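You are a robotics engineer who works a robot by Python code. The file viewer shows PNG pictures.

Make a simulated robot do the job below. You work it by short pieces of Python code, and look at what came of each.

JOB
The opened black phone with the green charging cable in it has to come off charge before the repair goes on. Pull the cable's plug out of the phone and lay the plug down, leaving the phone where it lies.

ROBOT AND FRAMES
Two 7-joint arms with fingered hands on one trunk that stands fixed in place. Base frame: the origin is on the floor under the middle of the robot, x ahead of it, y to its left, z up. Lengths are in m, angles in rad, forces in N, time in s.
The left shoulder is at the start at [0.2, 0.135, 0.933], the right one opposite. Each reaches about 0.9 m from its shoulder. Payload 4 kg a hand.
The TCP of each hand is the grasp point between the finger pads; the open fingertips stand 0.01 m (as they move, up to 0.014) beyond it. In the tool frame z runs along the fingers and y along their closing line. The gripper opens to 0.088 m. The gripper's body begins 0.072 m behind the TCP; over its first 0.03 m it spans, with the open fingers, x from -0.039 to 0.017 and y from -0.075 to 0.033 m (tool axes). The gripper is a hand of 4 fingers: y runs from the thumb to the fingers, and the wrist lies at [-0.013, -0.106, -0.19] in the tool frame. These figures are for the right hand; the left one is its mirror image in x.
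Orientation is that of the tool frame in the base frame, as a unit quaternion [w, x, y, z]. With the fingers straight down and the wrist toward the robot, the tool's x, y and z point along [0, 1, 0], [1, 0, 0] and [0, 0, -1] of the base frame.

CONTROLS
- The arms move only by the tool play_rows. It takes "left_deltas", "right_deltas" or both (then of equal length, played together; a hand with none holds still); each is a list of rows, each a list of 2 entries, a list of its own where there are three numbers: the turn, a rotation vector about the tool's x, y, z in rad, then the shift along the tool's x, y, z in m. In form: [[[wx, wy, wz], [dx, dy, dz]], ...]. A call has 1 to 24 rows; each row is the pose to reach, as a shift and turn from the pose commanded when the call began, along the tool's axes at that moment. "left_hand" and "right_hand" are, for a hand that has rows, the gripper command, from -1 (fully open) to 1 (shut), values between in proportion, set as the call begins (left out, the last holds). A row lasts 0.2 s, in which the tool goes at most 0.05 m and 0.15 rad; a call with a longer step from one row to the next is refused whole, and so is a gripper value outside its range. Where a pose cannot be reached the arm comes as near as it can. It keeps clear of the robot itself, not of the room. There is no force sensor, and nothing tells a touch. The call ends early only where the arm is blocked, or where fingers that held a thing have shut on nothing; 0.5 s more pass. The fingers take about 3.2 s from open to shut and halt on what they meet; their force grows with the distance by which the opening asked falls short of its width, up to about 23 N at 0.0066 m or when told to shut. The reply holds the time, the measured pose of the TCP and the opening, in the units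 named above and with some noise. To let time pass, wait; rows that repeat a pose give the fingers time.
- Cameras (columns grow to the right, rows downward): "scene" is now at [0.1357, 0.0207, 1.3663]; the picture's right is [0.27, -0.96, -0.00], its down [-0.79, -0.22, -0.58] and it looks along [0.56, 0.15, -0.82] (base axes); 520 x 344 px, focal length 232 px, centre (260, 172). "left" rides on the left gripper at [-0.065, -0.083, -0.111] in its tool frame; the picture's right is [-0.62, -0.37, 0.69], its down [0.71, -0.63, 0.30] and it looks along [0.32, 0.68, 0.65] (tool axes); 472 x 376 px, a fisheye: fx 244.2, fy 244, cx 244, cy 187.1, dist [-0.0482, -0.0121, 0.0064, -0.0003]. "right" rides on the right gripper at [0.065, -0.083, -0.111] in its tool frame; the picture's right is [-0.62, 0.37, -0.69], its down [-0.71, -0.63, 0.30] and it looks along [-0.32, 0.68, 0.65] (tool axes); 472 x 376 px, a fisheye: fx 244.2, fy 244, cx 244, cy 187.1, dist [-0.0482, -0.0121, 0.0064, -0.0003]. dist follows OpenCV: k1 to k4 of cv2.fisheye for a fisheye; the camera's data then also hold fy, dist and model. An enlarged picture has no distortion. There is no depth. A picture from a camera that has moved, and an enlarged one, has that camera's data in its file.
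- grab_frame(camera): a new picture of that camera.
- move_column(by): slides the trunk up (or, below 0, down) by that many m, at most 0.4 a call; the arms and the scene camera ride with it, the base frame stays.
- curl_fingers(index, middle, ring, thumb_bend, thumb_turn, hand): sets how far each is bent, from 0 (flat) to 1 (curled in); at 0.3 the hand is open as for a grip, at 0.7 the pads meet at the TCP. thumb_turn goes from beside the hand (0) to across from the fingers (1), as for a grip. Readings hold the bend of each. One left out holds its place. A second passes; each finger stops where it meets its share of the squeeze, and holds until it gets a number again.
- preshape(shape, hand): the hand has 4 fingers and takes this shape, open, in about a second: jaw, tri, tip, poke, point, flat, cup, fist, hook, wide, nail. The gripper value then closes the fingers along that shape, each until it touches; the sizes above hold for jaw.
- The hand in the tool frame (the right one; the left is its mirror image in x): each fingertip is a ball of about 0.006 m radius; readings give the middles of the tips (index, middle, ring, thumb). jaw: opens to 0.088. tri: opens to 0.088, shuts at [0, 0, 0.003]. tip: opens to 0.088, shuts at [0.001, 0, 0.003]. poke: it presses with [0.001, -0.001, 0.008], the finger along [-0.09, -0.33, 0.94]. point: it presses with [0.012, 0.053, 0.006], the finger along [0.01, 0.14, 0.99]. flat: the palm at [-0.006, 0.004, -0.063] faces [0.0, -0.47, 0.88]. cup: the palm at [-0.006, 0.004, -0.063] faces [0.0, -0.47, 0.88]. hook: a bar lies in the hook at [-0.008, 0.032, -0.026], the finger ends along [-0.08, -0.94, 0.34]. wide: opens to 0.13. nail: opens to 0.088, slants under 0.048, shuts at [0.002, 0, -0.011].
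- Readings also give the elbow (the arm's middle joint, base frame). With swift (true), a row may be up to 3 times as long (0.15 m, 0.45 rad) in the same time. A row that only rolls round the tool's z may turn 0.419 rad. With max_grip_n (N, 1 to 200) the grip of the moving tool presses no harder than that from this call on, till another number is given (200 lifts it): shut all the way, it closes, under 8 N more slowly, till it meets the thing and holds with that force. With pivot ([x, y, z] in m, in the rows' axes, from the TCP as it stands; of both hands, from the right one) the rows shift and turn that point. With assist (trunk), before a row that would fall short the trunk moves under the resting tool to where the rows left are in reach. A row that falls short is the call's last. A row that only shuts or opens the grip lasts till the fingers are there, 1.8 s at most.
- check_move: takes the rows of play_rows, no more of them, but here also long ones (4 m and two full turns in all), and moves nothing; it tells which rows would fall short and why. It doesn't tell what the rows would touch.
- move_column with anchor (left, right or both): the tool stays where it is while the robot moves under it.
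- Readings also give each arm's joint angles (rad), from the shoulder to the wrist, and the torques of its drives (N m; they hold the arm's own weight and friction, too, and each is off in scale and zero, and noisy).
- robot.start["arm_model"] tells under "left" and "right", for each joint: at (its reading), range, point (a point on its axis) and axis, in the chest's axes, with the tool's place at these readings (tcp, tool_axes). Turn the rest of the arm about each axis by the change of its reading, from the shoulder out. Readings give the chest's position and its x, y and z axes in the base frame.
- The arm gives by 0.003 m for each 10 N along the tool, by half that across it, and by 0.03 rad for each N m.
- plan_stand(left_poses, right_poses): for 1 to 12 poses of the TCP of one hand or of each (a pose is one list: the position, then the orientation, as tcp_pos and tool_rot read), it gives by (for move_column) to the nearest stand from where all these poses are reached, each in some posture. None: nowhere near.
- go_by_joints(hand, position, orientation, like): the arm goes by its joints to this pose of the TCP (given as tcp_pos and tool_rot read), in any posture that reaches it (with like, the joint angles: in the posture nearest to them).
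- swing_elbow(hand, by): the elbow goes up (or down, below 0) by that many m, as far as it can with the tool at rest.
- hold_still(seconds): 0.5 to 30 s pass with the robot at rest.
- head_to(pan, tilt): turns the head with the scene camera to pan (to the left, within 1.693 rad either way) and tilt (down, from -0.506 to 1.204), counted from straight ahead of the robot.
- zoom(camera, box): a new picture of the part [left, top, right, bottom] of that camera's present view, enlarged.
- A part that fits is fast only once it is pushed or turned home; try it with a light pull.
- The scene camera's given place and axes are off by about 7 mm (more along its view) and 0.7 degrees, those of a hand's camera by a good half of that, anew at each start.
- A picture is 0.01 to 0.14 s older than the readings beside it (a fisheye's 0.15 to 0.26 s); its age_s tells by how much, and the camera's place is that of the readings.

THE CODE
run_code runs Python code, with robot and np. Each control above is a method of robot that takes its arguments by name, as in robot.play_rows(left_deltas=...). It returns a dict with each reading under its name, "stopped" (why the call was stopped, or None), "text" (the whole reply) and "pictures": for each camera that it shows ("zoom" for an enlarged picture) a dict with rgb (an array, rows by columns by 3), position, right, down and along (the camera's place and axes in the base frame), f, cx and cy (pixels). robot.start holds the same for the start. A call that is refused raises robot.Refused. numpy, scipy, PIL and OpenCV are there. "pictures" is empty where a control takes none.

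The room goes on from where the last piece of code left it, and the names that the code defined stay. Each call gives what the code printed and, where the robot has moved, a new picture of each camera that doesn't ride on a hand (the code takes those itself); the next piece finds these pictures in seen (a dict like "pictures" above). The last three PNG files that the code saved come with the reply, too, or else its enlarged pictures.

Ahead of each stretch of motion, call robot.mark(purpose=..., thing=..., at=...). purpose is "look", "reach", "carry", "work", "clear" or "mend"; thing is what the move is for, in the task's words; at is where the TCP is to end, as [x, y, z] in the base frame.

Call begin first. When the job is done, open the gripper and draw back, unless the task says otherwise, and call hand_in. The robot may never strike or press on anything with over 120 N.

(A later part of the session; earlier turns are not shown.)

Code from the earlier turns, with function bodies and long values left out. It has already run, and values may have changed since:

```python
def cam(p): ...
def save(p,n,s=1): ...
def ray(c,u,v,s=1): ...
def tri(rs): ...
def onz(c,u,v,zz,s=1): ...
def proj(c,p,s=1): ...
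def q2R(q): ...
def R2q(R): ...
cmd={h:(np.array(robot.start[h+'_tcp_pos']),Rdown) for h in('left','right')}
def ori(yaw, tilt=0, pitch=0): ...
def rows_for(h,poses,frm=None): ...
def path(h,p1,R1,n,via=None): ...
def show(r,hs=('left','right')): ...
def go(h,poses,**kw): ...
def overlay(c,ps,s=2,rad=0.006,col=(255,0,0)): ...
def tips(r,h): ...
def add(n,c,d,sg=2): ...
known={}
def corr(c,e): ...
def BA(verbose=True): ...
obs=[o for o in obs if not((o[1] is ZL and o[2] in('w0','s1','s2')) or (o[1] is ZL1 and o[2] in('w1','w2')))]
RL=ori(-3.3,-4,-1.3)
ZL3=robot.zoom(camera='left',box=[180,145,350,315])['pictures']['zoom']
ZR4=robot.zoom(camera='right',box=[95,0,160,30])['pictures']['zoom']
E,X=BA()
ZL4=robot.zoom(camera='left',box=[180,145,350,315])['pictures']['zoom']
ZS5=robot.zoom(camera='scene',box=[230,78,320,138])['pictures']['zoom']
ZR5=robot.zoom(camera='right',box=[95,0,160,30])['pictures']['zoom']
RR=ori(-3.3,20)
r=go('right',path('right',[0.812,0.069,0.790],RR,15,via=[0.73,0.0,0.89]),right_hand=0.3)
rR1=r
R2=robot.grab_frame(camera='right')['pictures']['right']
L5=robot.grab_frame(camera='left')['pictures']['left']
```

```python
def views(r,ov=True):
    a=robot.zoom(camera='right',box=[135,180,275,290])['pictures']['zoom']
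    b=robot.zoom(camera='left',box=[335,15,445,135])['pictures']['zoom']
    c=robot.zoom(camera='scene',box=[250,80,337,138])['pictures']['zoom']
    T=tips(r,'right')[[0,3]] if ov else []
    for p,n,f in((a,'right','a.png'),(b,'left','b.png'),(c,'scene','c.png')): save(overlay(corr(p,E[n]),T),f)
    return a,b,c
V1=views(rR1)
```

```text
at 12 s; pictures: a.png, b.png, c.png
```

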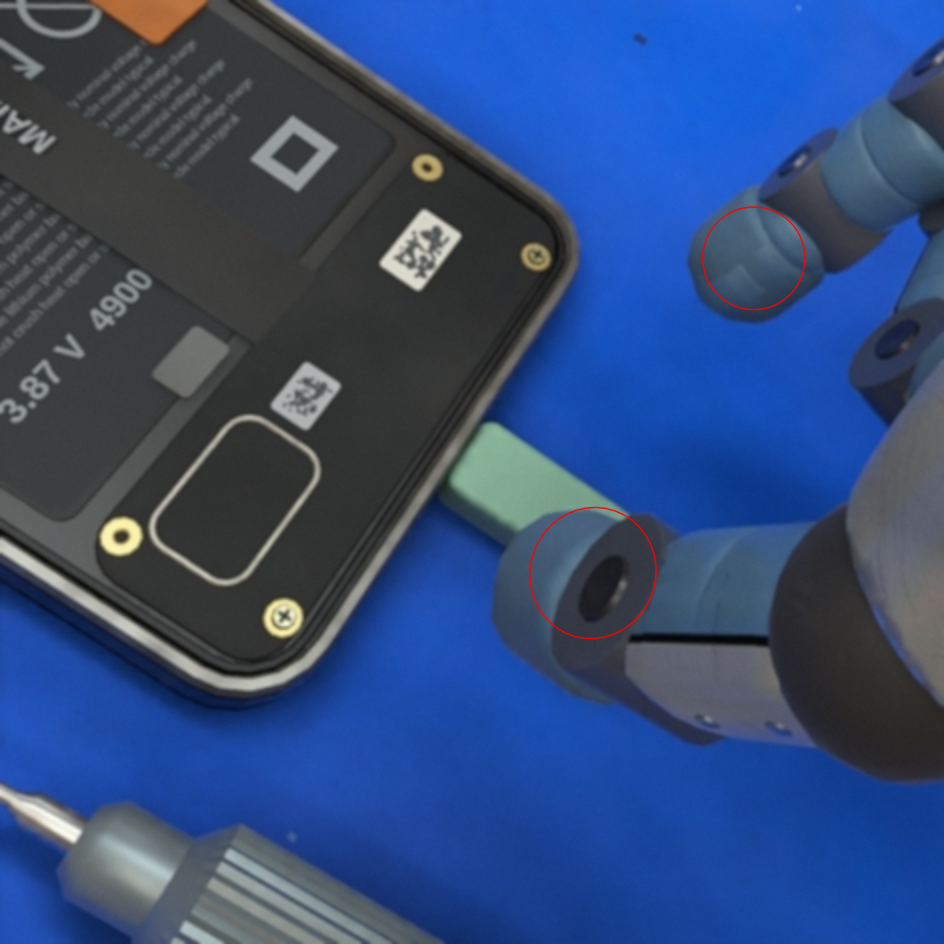

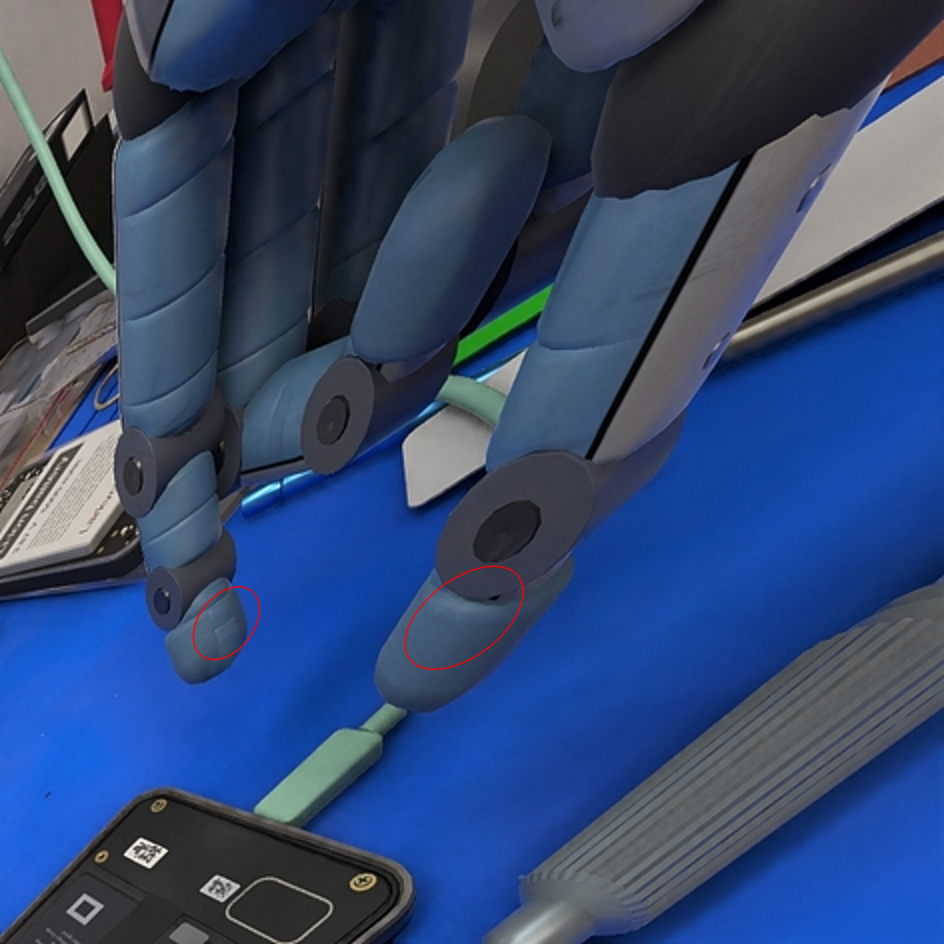

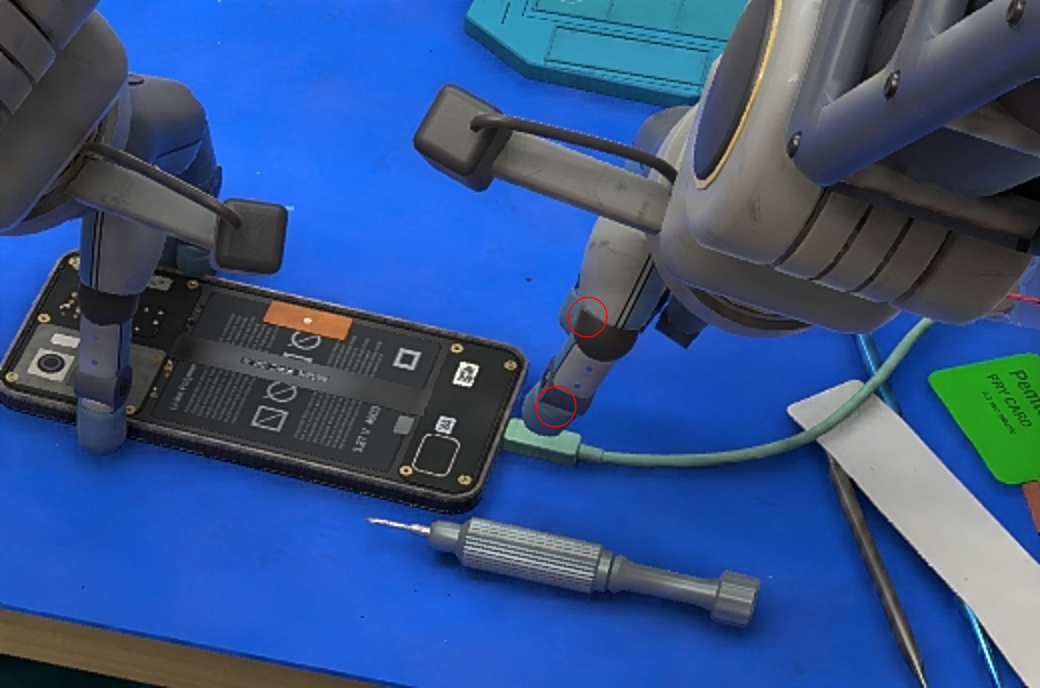

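```python
obs=[(o[0],o[1],o[2],o[3],o[4]*(2.5 if o[2] in known else 1)) for o in obs]
add('right',V1[0],dict(A=(536,257),B=(283,617),C=(121,537),D=(427,167),s4=(640,39),rT=(603,589),rI=(795,162),rI2=(930,62),rM=(898,338)),3)
add('left',V1[1],dict(A=(158,805),B=(362,881),D=(101,857),rT=(507,531),rI=(163,600),rI2=(134,474),rM=(333,419),strip=(412,507)),3)
E,X=BA()
a,b,c=[corr(p,E[n]) for p,n in zip(V1,('right','left','scene'))]
print('index end-ball',tri([ray(a,738,275,2),ray(b,200,655,2)]))
print('thumb end-ball',tri([ray(a,560,590,2),ray(b,420,670,2),ray(c,547,415,2)]))
print('plug corner',tri([ray(a,490,421,2),ray(b,253,810,2)]))
for zq in (0.755,0.756):
  print('plug L',[onz(b,*uv,zq,2) for uv in [(253,810),(287,822),(383,735),(341,728)]],'R',[onz(a,*uv,zq,2) for uv in [(490,421),(450,480),(620,510)]])
```

```text
{'scene': array([-0.0021,  0.0015, -0.0038, -0.0178, -0.0032, -0.001 ]), 'left': array([ 0.0002,  0.0017,  0.0009, -0.0033, -0.0049,  0.0044]), 'right': array([-0.0008, -0.0011,  0.0015, -0.0027,  0.004 , -0.0011])}
A [0.8396 0.09   0.7579] [0.0017 0.0011 0.0018]
B [0.7832 0.0935 0.758 ] [0.0015 0.0011 0.0017]
C [0.7822 0.1121 0.7582] [0.0015 0.0011 0.0017]
D [0.8426 0.1084 0.758 ] [0.0017 0.0011 0.0018]
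E [0.8508 0.2002 0.757 ] [0.0017 0.0011 0.0017]
F [0.7864 0.2042 0.7573] [0.0015 0.0011 0.0017]
G [0.7912 0.2452 0.7571] [0.0016 0.0013 0.0017]
H [0.8214 0.2436 0.7571] [0.0017 0.0013 0.0018]
I [0.8126 0.2026 0.7573] [0.0016 0.0012 0.0018]
J [0.8517 0.2421 0.7568] [0.0018 0.0013 0.0018]
hI [0.8626 0.1948 0.7783] [0.002  0.0012 0.0018]
hI2 [0.8521 0.1934 0.7996] [0.0021 0.0013 0.0018]
hT [0.7724 0.2025 0.7836] [0.0016 0.0012 0.0018]
or [0.8428 0.1588 0.7576] [0.0016 0.0011 0.0017]
rI [0.8405 0.0719 0.7998] [0.002  0.0012 0.0019]
rI2 [0.8435 0.0676 0.8208] [0.0021 0.0011 0.0017]
rM [0.8147 0.0587 0.8139] [0.0018 0.0012 0.0017]
rT [0.7816 0.0733 0.8056] [0.0016 0.0011 0.0018]
s1 [0.7403 0.0886 0.7511] [0.0015 0.0012 0.0019]
s2 [0.7394 0.0988 0.7506] [0.0015 0.0012 0.0019]
s4 [0.8906 0.093  0.7518] [0.0023 0.0011 0.0023]
sdtip [0.7584 0.1199 0.7584] [0.0015 0.0011 0.0017]
strip [0.8485 0.0002 0.7539] [0.0017 0.0011 0.0017]
w0 [0.9069 0.1803 0.7502] [0.002  0.0011 0.0019]
w1 [0.9522 0.1003 0.7509] [0.0035 0.0015 0.0026]
w2 [0.944  0.1298 0.7502] [0.0032 0.0015 0.0025]
[('right', 'hI2', array([-2. ,  0.8]))]
index end-ball (array([0.8368, 0.0694, 0.7833]), [0.0014768632382255696, 0.0014768632382255768])
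thumb end-ball (array([0.7905, 0.0724, 0.784 ]), [0.0009675055489912454, 0.0007975279194024119, 0.00033762166428950564])
plug corner (array([0.8168, 0.0842, 0.7557]), [0.00019291172930474852, 0.00019291172930471168])
plug L [array([0.8175, 0.0838, 0.755 ]), array([0.808 , 0.0846, 0.755 ]), array([0.8062, 0.0612, 0.755 ]), array([0.8157, 0.0606, 0.755 ])] R [array([0.8169, 0.0841, 0.755 ]), array([0.8075, 0.0849, 0.755 ]), array([0.8155, 0.0643, 0.755 ])]
plug L [array([0.8168, 0.0844, 0.756 ]), array([0.8073, 0.0852, 0.756 ]), array([0.8056, 0.062 , 0.756 ]), array([0.815 , 0.0614, 0.756 ])] R [array([0.8164, 0.0842, 0.756 ]), array([0.807 , 0.0849, 0.756 ]), array([0.815 , 0.0645, 0.756 ])]
at 12 s; pictures: none, as the robot has not moved
```

```python
r=go('right',path('right',[0.8108,0.070,0.7632],RR,4));show(r,['right'])
rR2=r;print(tips(r,'right'))
V2=views(r,False)
```

```text
t 13.5 stopped None
  right tcp_pos [0.81, 0.07, 0.7637]
  right tool_rot [-0.119, 0.716, 0.677, 0.126]
  right width 0.0286
  right bend [0.55, 0.93, 0.95, 0.57, 1.0]
  right fingertips [[-0.0003, 0.0219, 0.004], [-0.0073, -0.0026, -0.0388], [-0.0211, -0.0059, -0.047], [-0.0004, -0.0221, 0.003]]
  right joint torques [-0.43, -18.63, 1.25, -5.25, 0.05, -0.55, 0.06]
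[[0.8319 0.0699 0.7598]
 [0.8063 0.0501 0.7977]
 [0.8021 0.0345 0.8007]
 [0.788  0.0719 0.7607]]
at 14 s; pictures: scene, a.png, b.png, c.png
```

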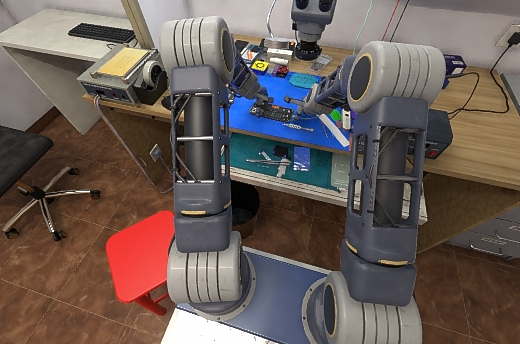

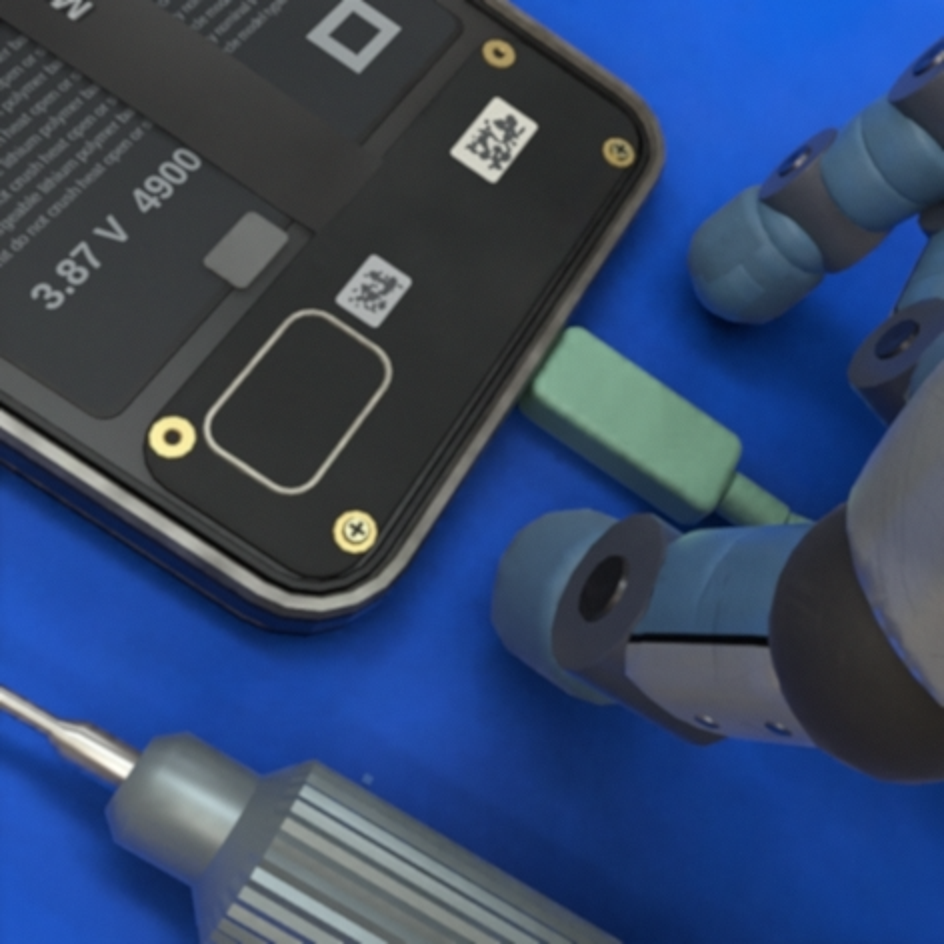

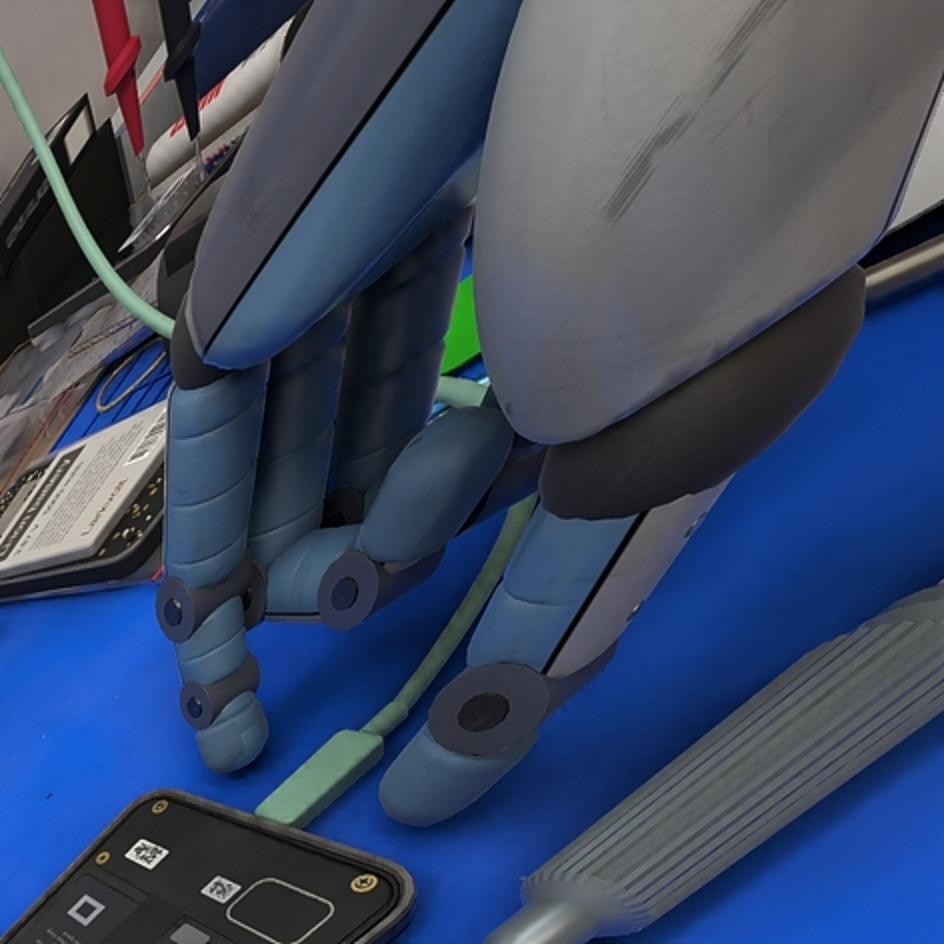

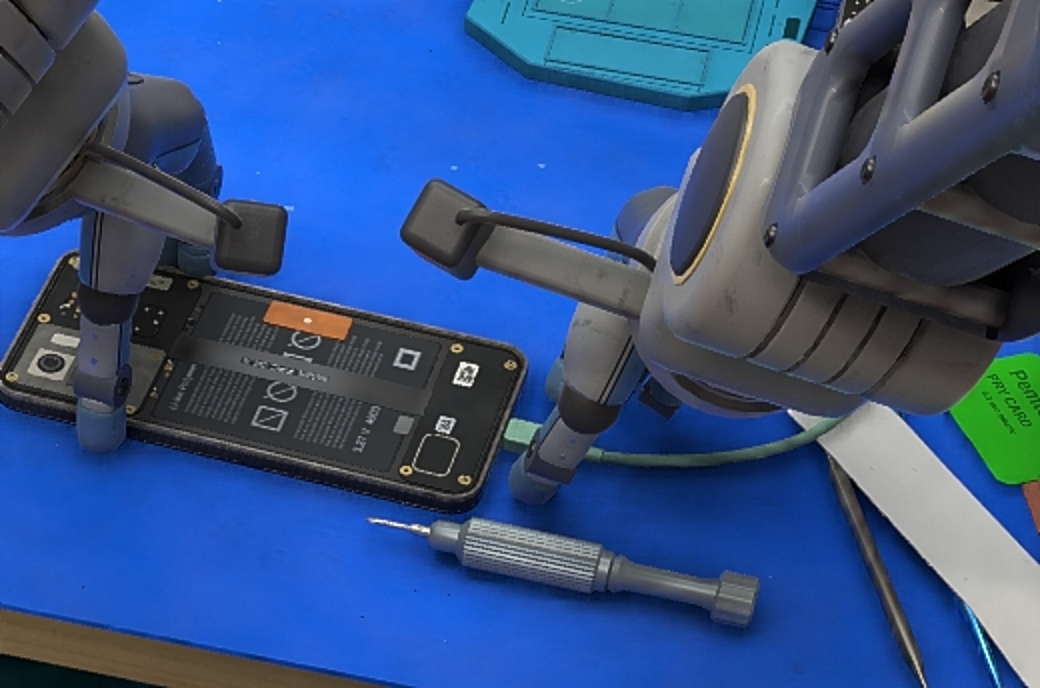

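```python
r=go('right',[(cmd['right'][0]+[0.0003,0,-0.001],RR)]*6,right_hand=1,max_grip_n=22);show(r)
rR3=r;print(tips(r,'right'))
V3=views(r,False)
```

```text
t 15.9 stopped None
  left tcp_pos [0.8193, 0.2081, 0.7641]
  left tool_rot [0.031, 0.725, 0.688, -0.016]
  left width 0.0737
  left bend [0.39, 0.38, 0.39, 0.35, 0.98]
  left fingertips [[-0.0048, 0.0398, 0.0044], [0.0091, 0.041, 0.0031], [0.0232, 0.0404, -0.0003], [0.0, -0.0429, 0.0031]]
  left joint torques [-0.34, -16.49, 0.45, -3.73, 0.06, -0.1, 0.02]
  right tcp_pos [0.8126, 0.0705, 0.7667]
  right tool_rot [-0.118, 0.715, 0.677, 0.127]
  right width 0.0007
  right bend [0.71, 1.0, 1.0, 0.68, 1.0]
  right fingertips [[0.0016, 0.0017, 0.0023], [-0.0073, -0.0018, -0.0492], [-0.0215, -0.0051, -0.0541], [0.0007, -0.0064, 0.0007]]
  right joint torques [-1.59, -15.75, 1.24, -3.55, -0.03, 0.23, -0.01]
[[0.8144 0.0727 0.7651]
 [0.8094 0.047  0.8104]
 [0.8052 0.0322 0.8102]
 [0.8063 0.0717 0.7663]]
at 16 s; pictures: scene, a.png, b.png, c.png
```

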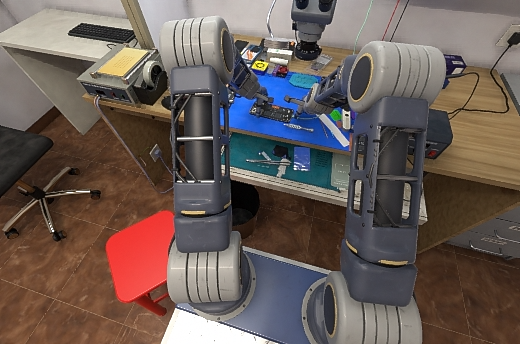

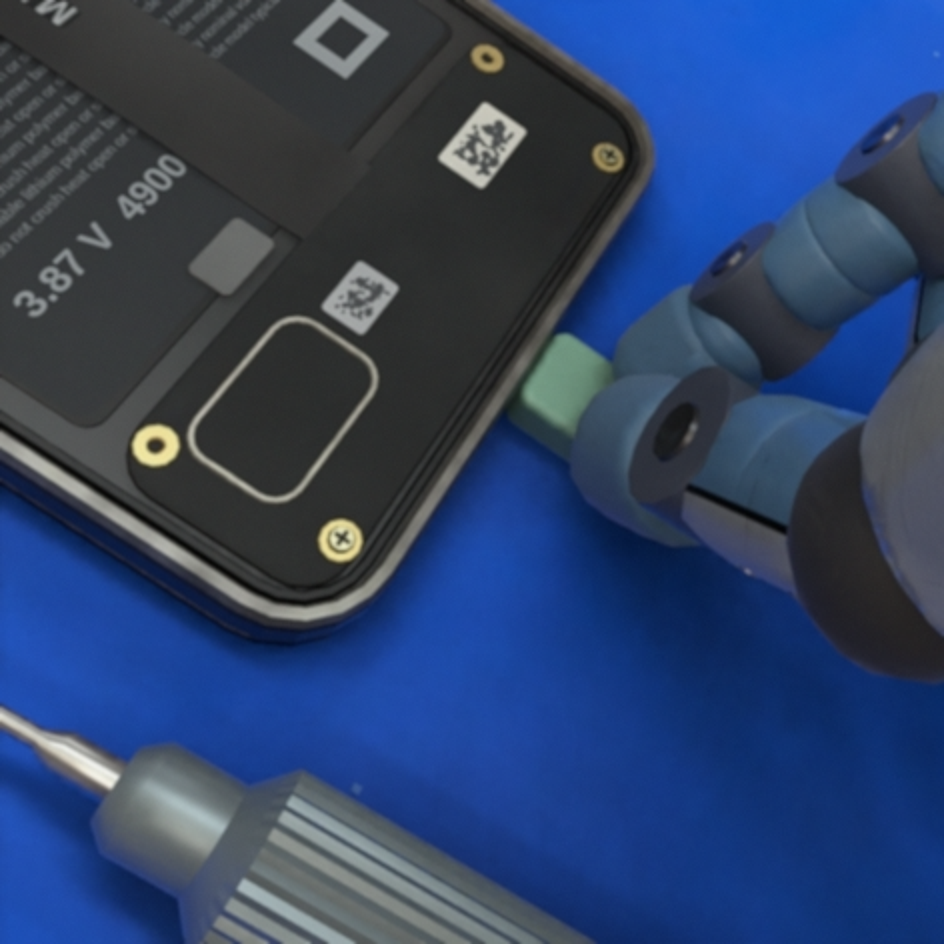

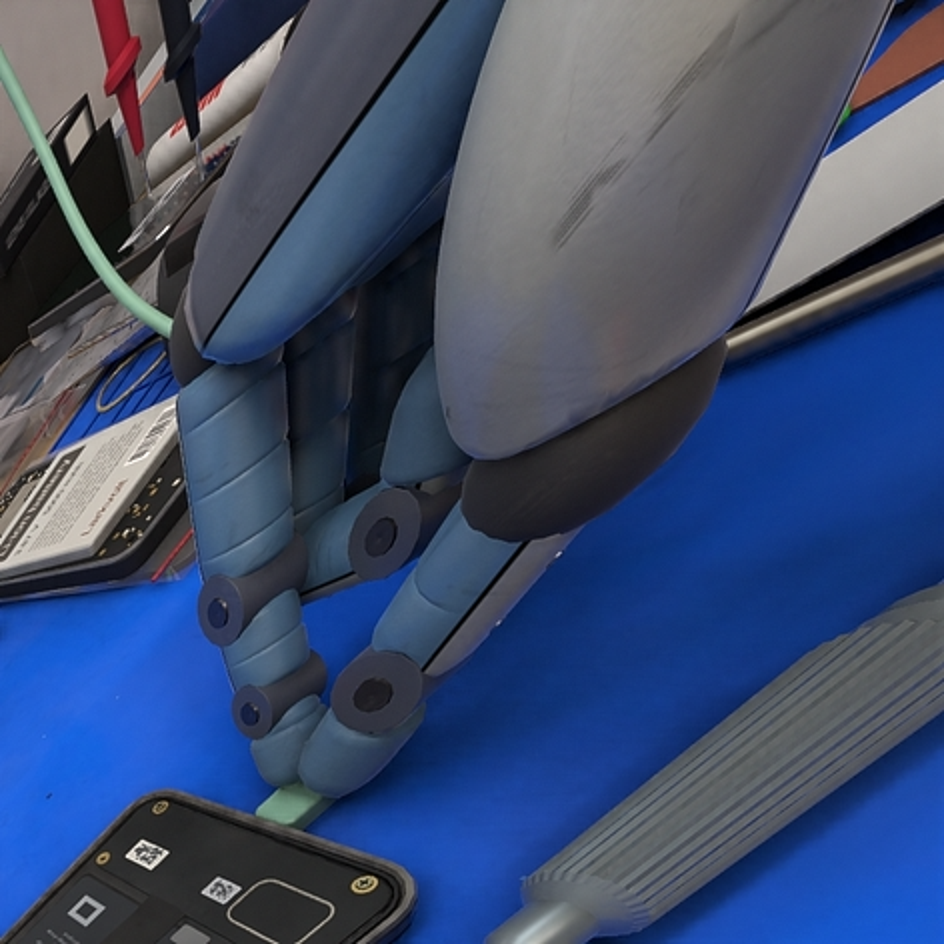

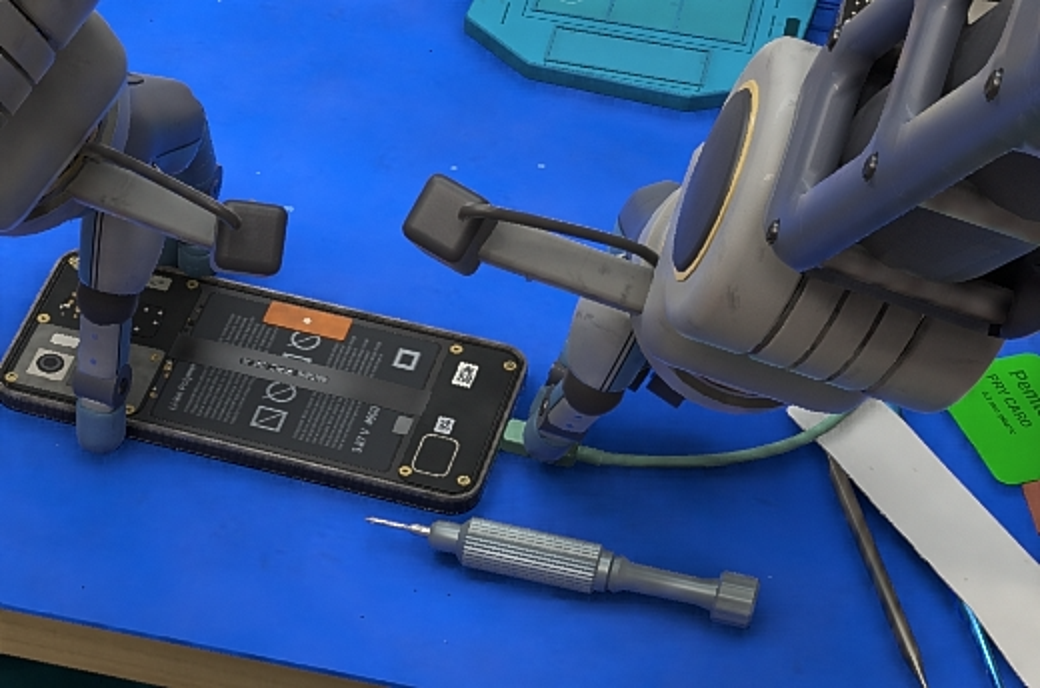

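```python
robot.mark(purpose='mend',thing="green cable's plug (grip anew with the nail pinch)",at=[0.811,0.072,0.755])
RR=ori(-3.3,12)
r=go('right',path('right',[0.811,0.070,0.786],RR,4),right_hand=0.3);show(r,['right'])
r=robot.preshape(shape='nail',hand='right');show(r)
V4=views(r,False)
```

```text
t 17.1 stopped None
  right tcp_pos [0.8094, 0.0721, 0.7879]
  right tool_rot [-0.071, 0.722, 0.684, 0.076]
  right width 0.0293
  right bend [0.55, 0.93, 0.95, 0.57, 1.0]
  right fingertips [[0.0, 0.0207, 0.0025], [-0.0076, -0.003, -0.0407], [-0.0211, -0.0061, -0.0467], [0.0002, -0.0215, 0.0034]]
  right joint torques [-0.83, -19.15, -0.91, -5.98, 0.04, -0.4, 0.13]
t 18.0 stopped None
  left tcp_pos [0.8194, 0.2082, 0.7641]
  left tool_rot [0.031, 0.725, 0.688, -0.016]
  left width 0.0736
  left bend [0.39, 0.39, 0.4, 0.35, 0.98]
  left fingertips [[-0.0048, 0.0398, 0.0044], [0.0091, 0.041, 0.0031], [0.0232, 0.0404, -0.0003], [0.0, -0.0429, 0.0031]]
  left joint torques [-0.03, -16.61, 0.22, -3.84, 0.07, -0.09, 0.02]
  right tcp_pos [0.8095, 0.0718, 0.7881]
  right tool_rot [-0.07, 0.723, 0.683, 0.076]
  right width 0.0779
  right bend [0.32, 0.93, 0.95, 0.37, 0.98]
  right fingertips [[-0.0001, 0.0466, 0.0034], [-0.0076, -0.003, -0.0407], [-0.0211, -0.0061, -0.0467], [0.0007, -0.0496, 0.0007]]
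  right joint torques [-0.58, -18.56, -0.59, -5.75, 0.06, -0.46, 0.09]
at 19 s; pictures: scene, a.png, b.png, c.png
```

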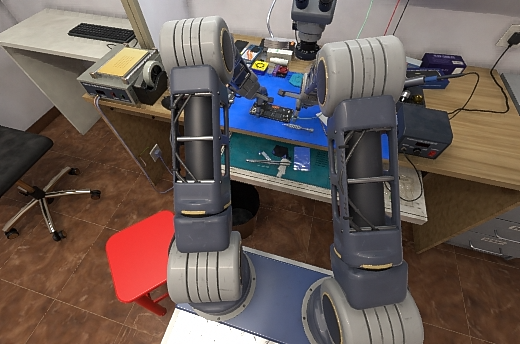

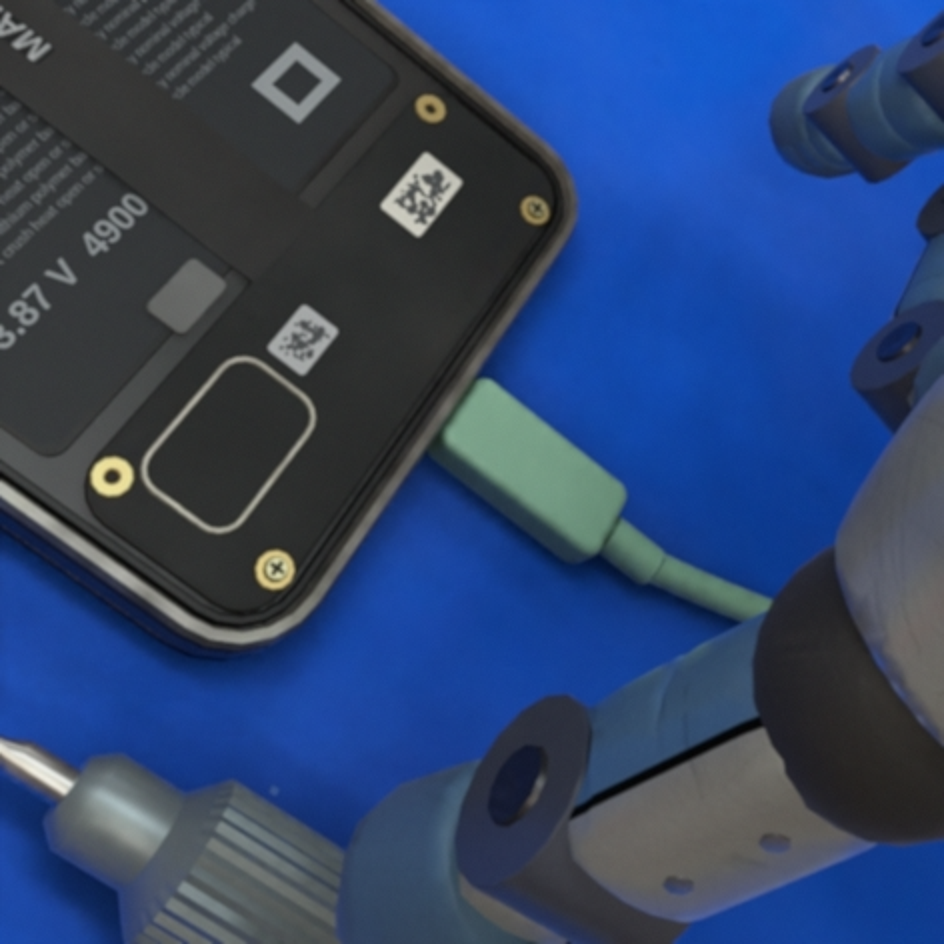

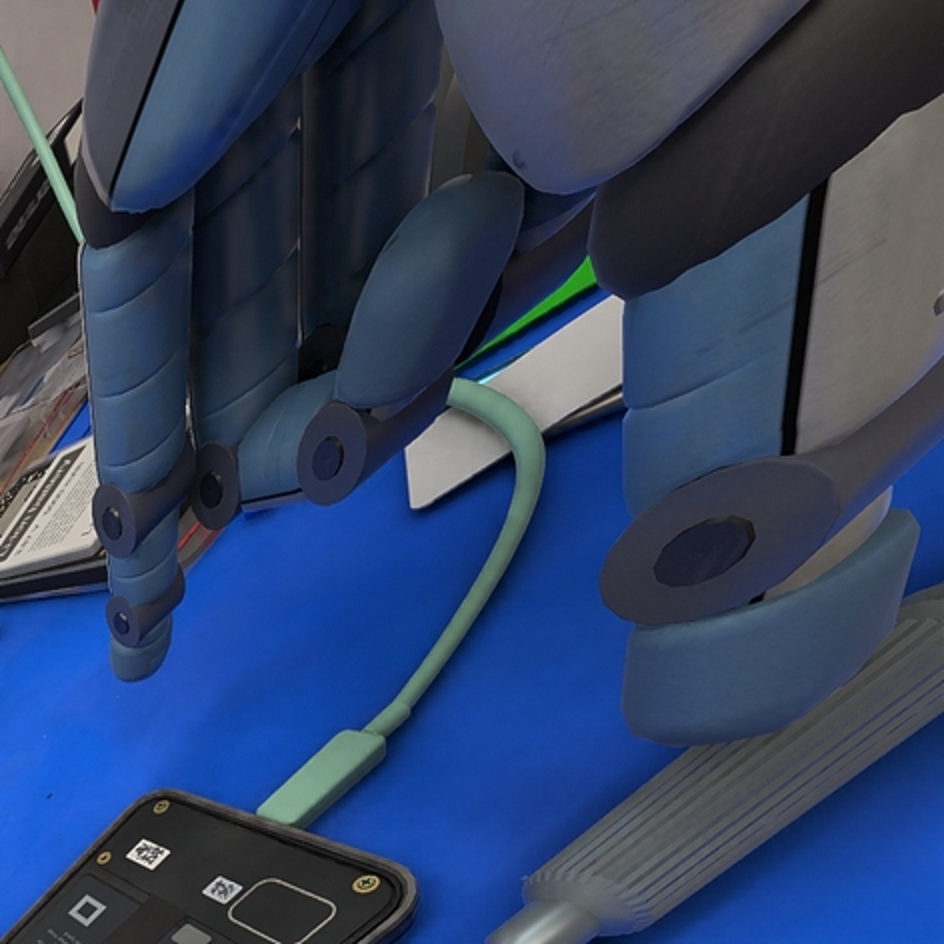

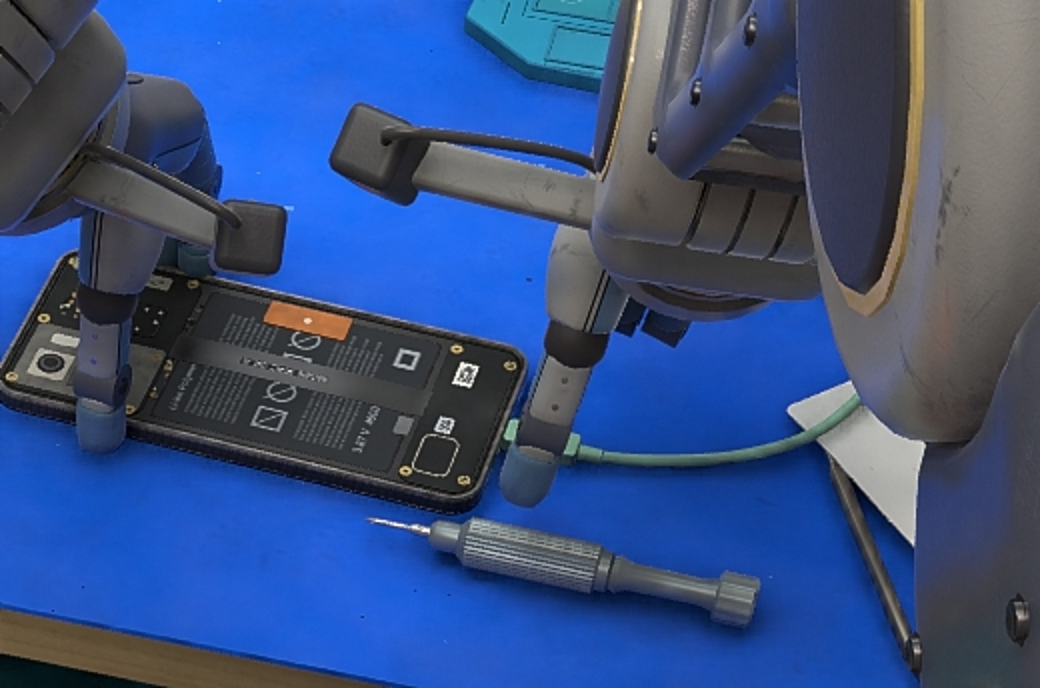

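```python
robot.mark(purpose='reach',thing="green cable's plug",at=[0.811,0.073,0.750])
p0=cmd['right'][0].copy();p1=np.array([0.811,0.0715,0.764])
r=go('right',[(p0+(p1-p0)*((i/11)**2.2),RR) for i in range(1,12)],right_hand=0.45);show(r,['right'])
print(tips(r,'right'))
V5=views(r,True)
```

```text
t 23.5 stopped None
  right tcp_pos [0.8086, 0.0717, 0.7662]
  right tool_rot [-0.071, 0.723, 0.683, 0.076]
  right width 0.0235
  right bend [0.7, 0.93, 0.95, 0.5, 1.0]
  right fingertips [[0.0019, 0.0189, -0.0105], [-0.0076, -0.0027, -0.0385], [-0.0203, -0.0062, -0.0463], [0.0015, -0.0178, -0.0111]]
  right joint torques [-0.31, -19.08, -0.31, -5.43, 0.03, -0.57, 0.03]
[[0.8274 0.0703 0.7769]
 [0.805  0.0565 0.8023]
 [0.8007 0.0427 0.8073]
 [0.7908 0.0719 0.7773]]
at 24 s; pictures: scene, a.png, b.png, c.png
```

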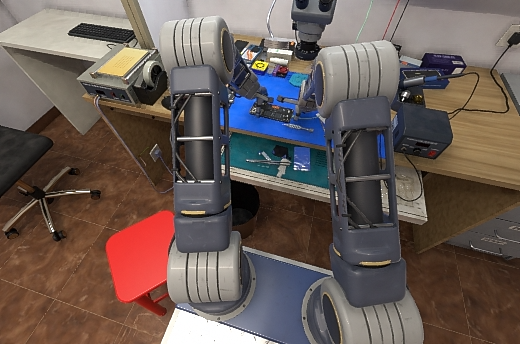

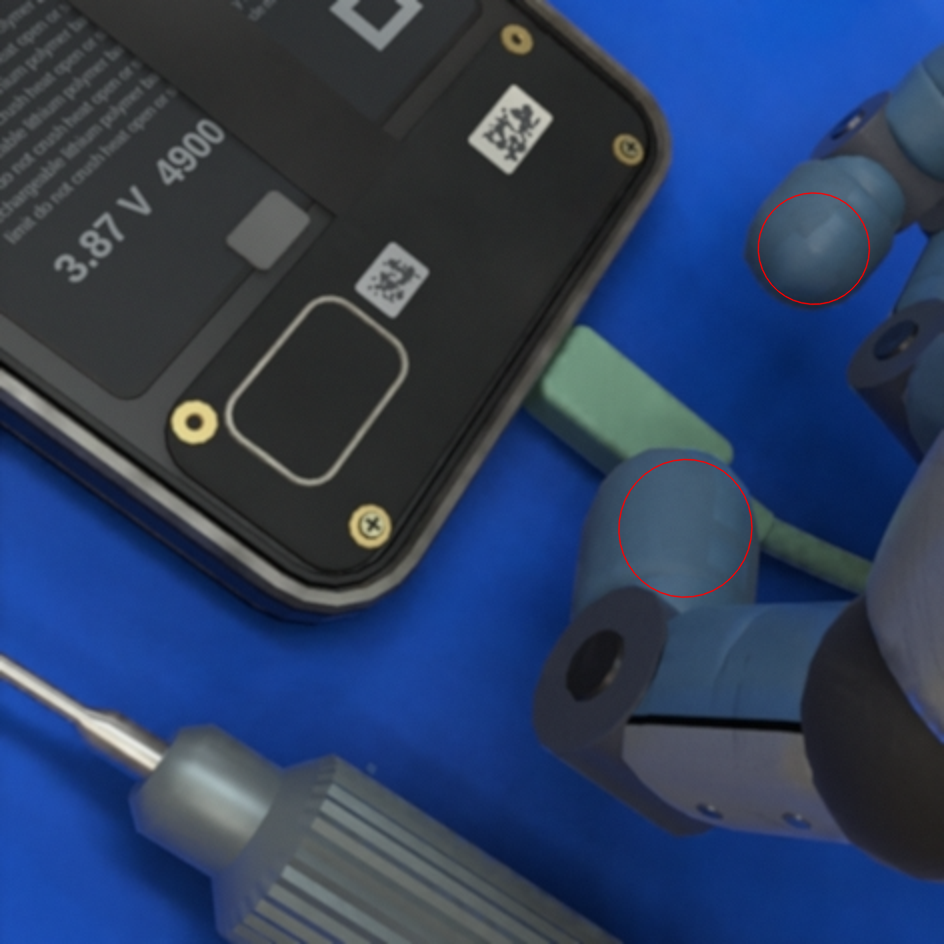

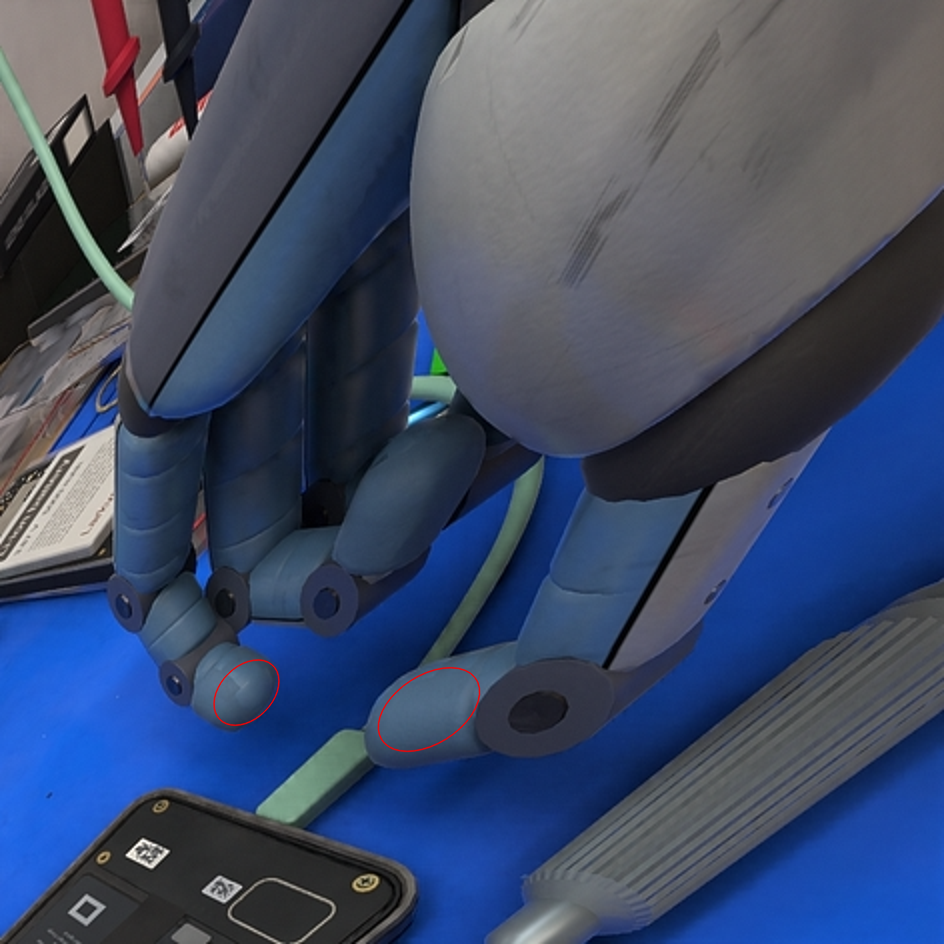

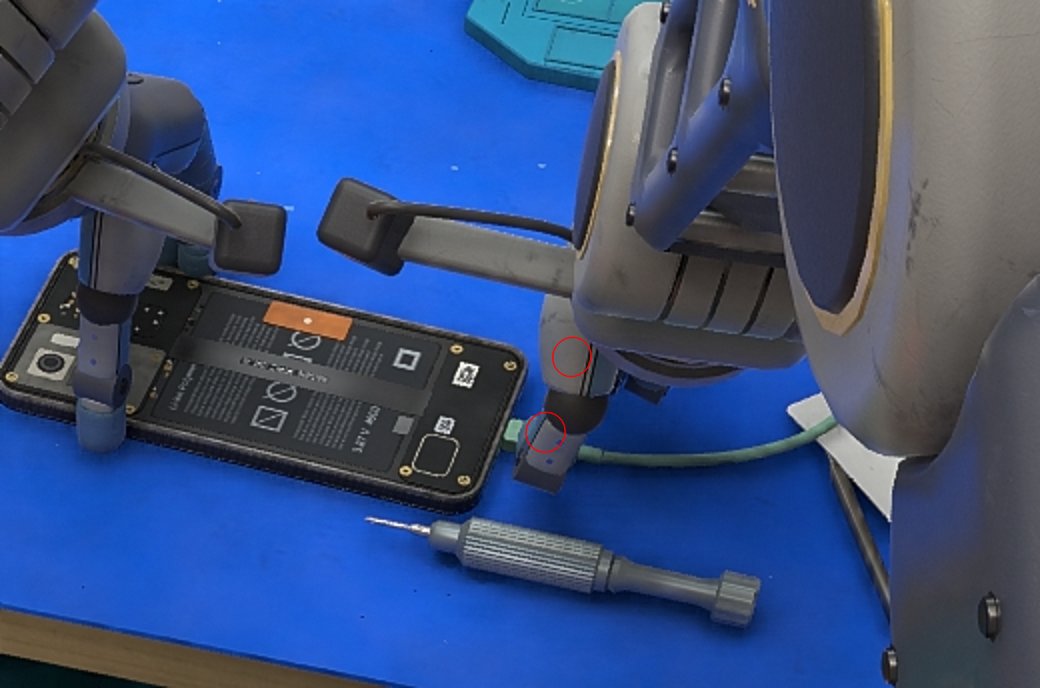

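```python
a=corr(V5[0],E['right']);b=corr(V1[1],E['left']);c=corr(V5[2],E['scene'])
print('A',onz(a,628,149,0.758,2),'B',onz(a,370,526,0.758,2))
print('thumb hub',tri([ray(a,595,665,2),ray(b,538,708,2)]))
print('index hub',tri([ray(a,848,124,2),ray(b,175,684,2)]))
print('middle hub',tri([ray(a,896,340,2),ray(b,326,603,2)]))
print('index tip',tri([ray(a,810,250,2),ray(b,242,694,2)]))
print('thumb tip',tri([ray(a,680,520,2),ray(b,412,722,2)]))
print('plug',[onz(a,*uv,0.756,2) for uv in [(582,325),(537,385),(732,450)]])
print('screwdriver far side',onz(a,335,757,0.7645,2),onz(a,620,940,0.7645,2))
```

```text
A [0.8388 0.0893 0.758 ] B [0.7832 0.0931 0.758 ]
thumb hub (array([0.7732, 0.0767, 0.7826]), [0.0001381279301386338, 0.00013812793013870004])
index hub (array([0.8441, 0.0729, 0.7789]), [3.929740101669781e-05, 3.929740101628368e-05])
middle hub (array([0.814 , 0.0636, 0.7886]), [1.2946750528729209e-05, 1.294675052888818e-05])
index tip (array([0.831 , 0.0685, 0.7721]), [0.00014315424931299076, 0.00014315424931248837])
thumb tip (array([0.7951, 0.0693, 0.7692]), [0.0004893731883420829, 0.0004893731883419225])
plug [array([0.8161, 0.0836, 0.756 ]), array([0.8066, 0.0849, 0.756 ]), array([0.8142, 0.0612, 0.756 ])]
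screwdriver far side [0.763  0.0872 0.7645] [0.7622 0.0575 0.7645]
at 24 s; pictures: none, as the robot has not moved
```

```python
RR=ori(-3.3,14)
r=go('right',path('right',[0.8122,0.073,0.7445],RR,4));show(r,['right'])
print(tips(r,'right'))
V6=views(r,False)
```

```text
t 24.6 stopped None
  right tcp_pos [0.8111, 0.0745, 0.7484]
  right tool_rot [-0.083, 0.722, 0.681, 0.087]
  right width 0.024
  right bend [0.7, 0.93, 0.95, 0.5, 1.0]
  right fingertips [[0.0019, 0.0189, -0.0105], [-0.0076, -0.0027, -0.0385], [-0.0203, -0.0062, -0.0463], [0.0015, -0.0178, -0.0111]]
  right joint torques [-0.08, -16.05, 0.14, -4.89, -0.01, -0.44, 0.01]
[[0.8299 0.0727 0.759 ]
 [0.8075 0.0581 0.784 ]
 [0.8032 0.0441 0.7885]
 [0.7933 0.0743 0.7596]]
at 25 s; pictures: scene, a.png, b.png, c.png
```

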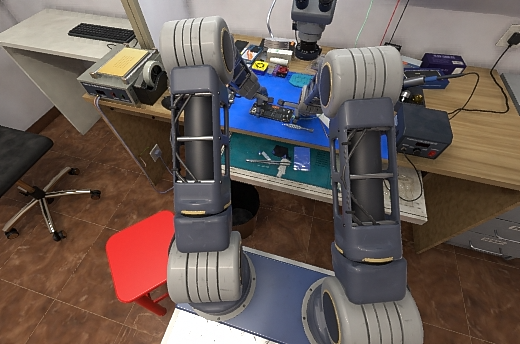

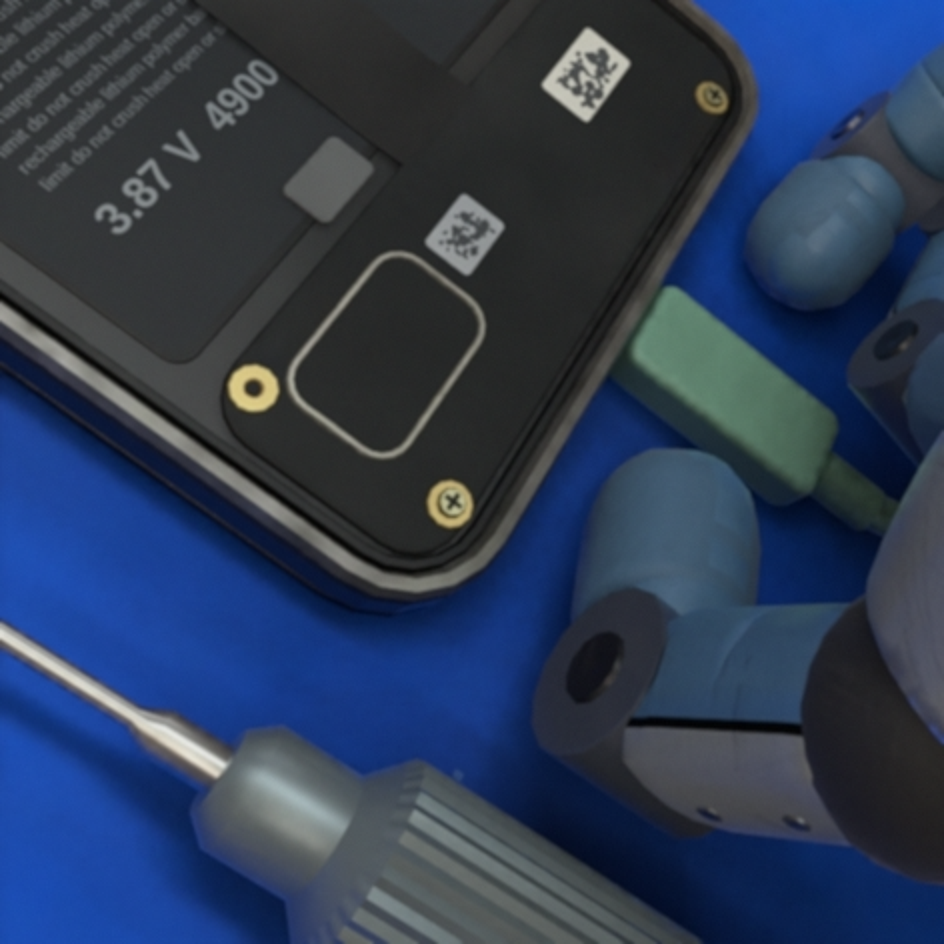

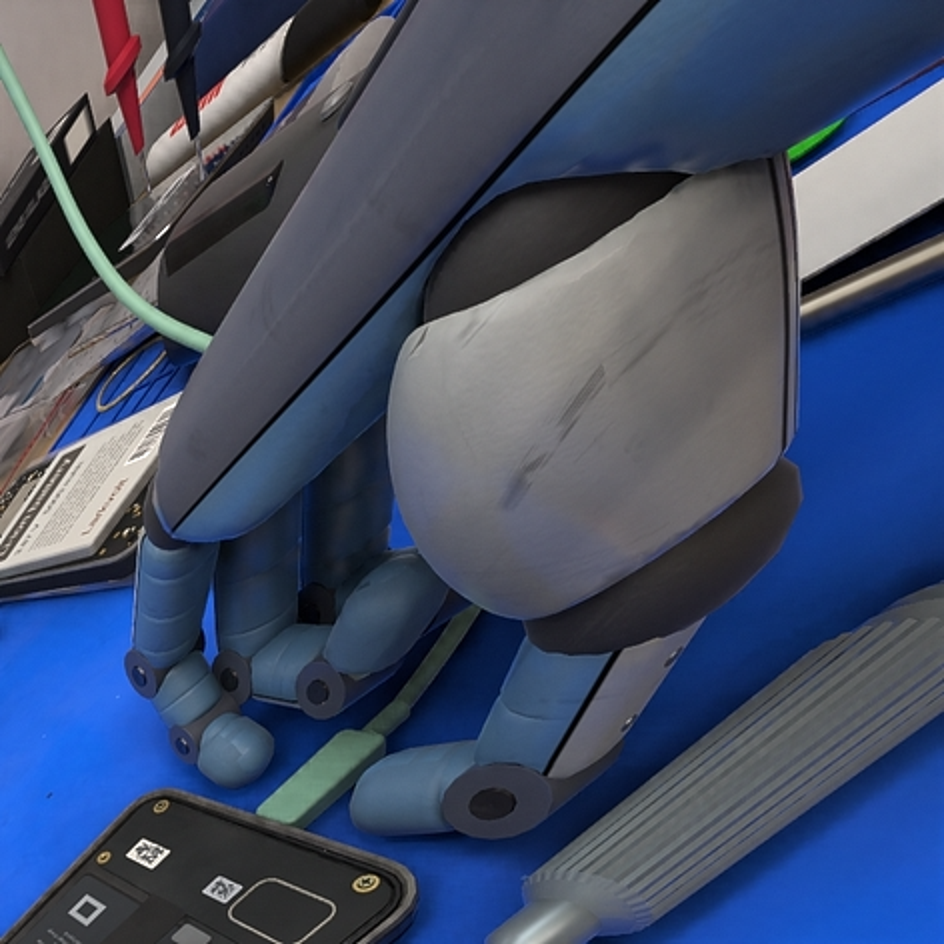

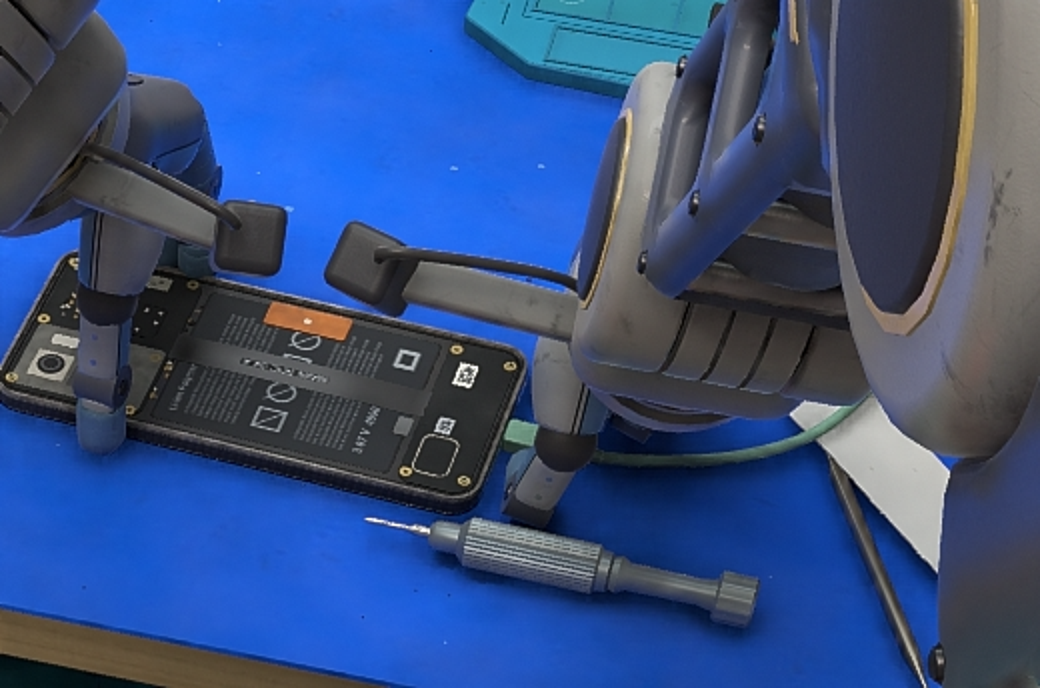

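```python
r=go('right',[cmd['right']],right_hand=1,max_grip_n=6);show(r)
print(tips(r,'right'))
V7=views(r,False)
```

```text
t 26.3 stopped None
  left tcp_pos [0.8194, 0.2082, 0.7639]
  left tool_rot [0.03, 0.725, 0.688, -0.016]
  left width 0.0736
  left bend [0.39, 0.39, 0.4, 0.35, 0.98]
  left fingertips [[-0.0048, 0.0398, 0.0044], [0.0091, 0.041, 0.0031], [0.0232, 0.0404, -0.0003], [0.0, -0.0429, 0.0031]]
  left joint torques [-0.28, -16.24, 0.36, -3.99, 0.07, 0.0, 0.04]
  right tcp_pos [0.8137, 0.0745, 0.7474]
  right tool_rot [-0.083, 0.723, 0.681, 0.088]
  right width 0.0051
  right bend [0.75, 0.96, 0.98, 0.5, 1.0]
  right fingertips [[0.0025, 0.0045, -0.0102], [-0.0067, -0.0032, -0.0436], [-0.0211, -0.0056, -0.0497], [0.0021, -0.0129, -0.0127]]
  right joint torques [-1.03, -17.19, 0.59, -4.0, 0.03, -0.08, 0.04]
[[0.8182 0.0742 0.7579]
 [0.8095 0.0578 0.7881]
 [0.8062 0.0425 0.7906]
 [0.8008 0.0743 0.7602]]
at 26 s; pictures: scene, a.png, b.png, c.png
```

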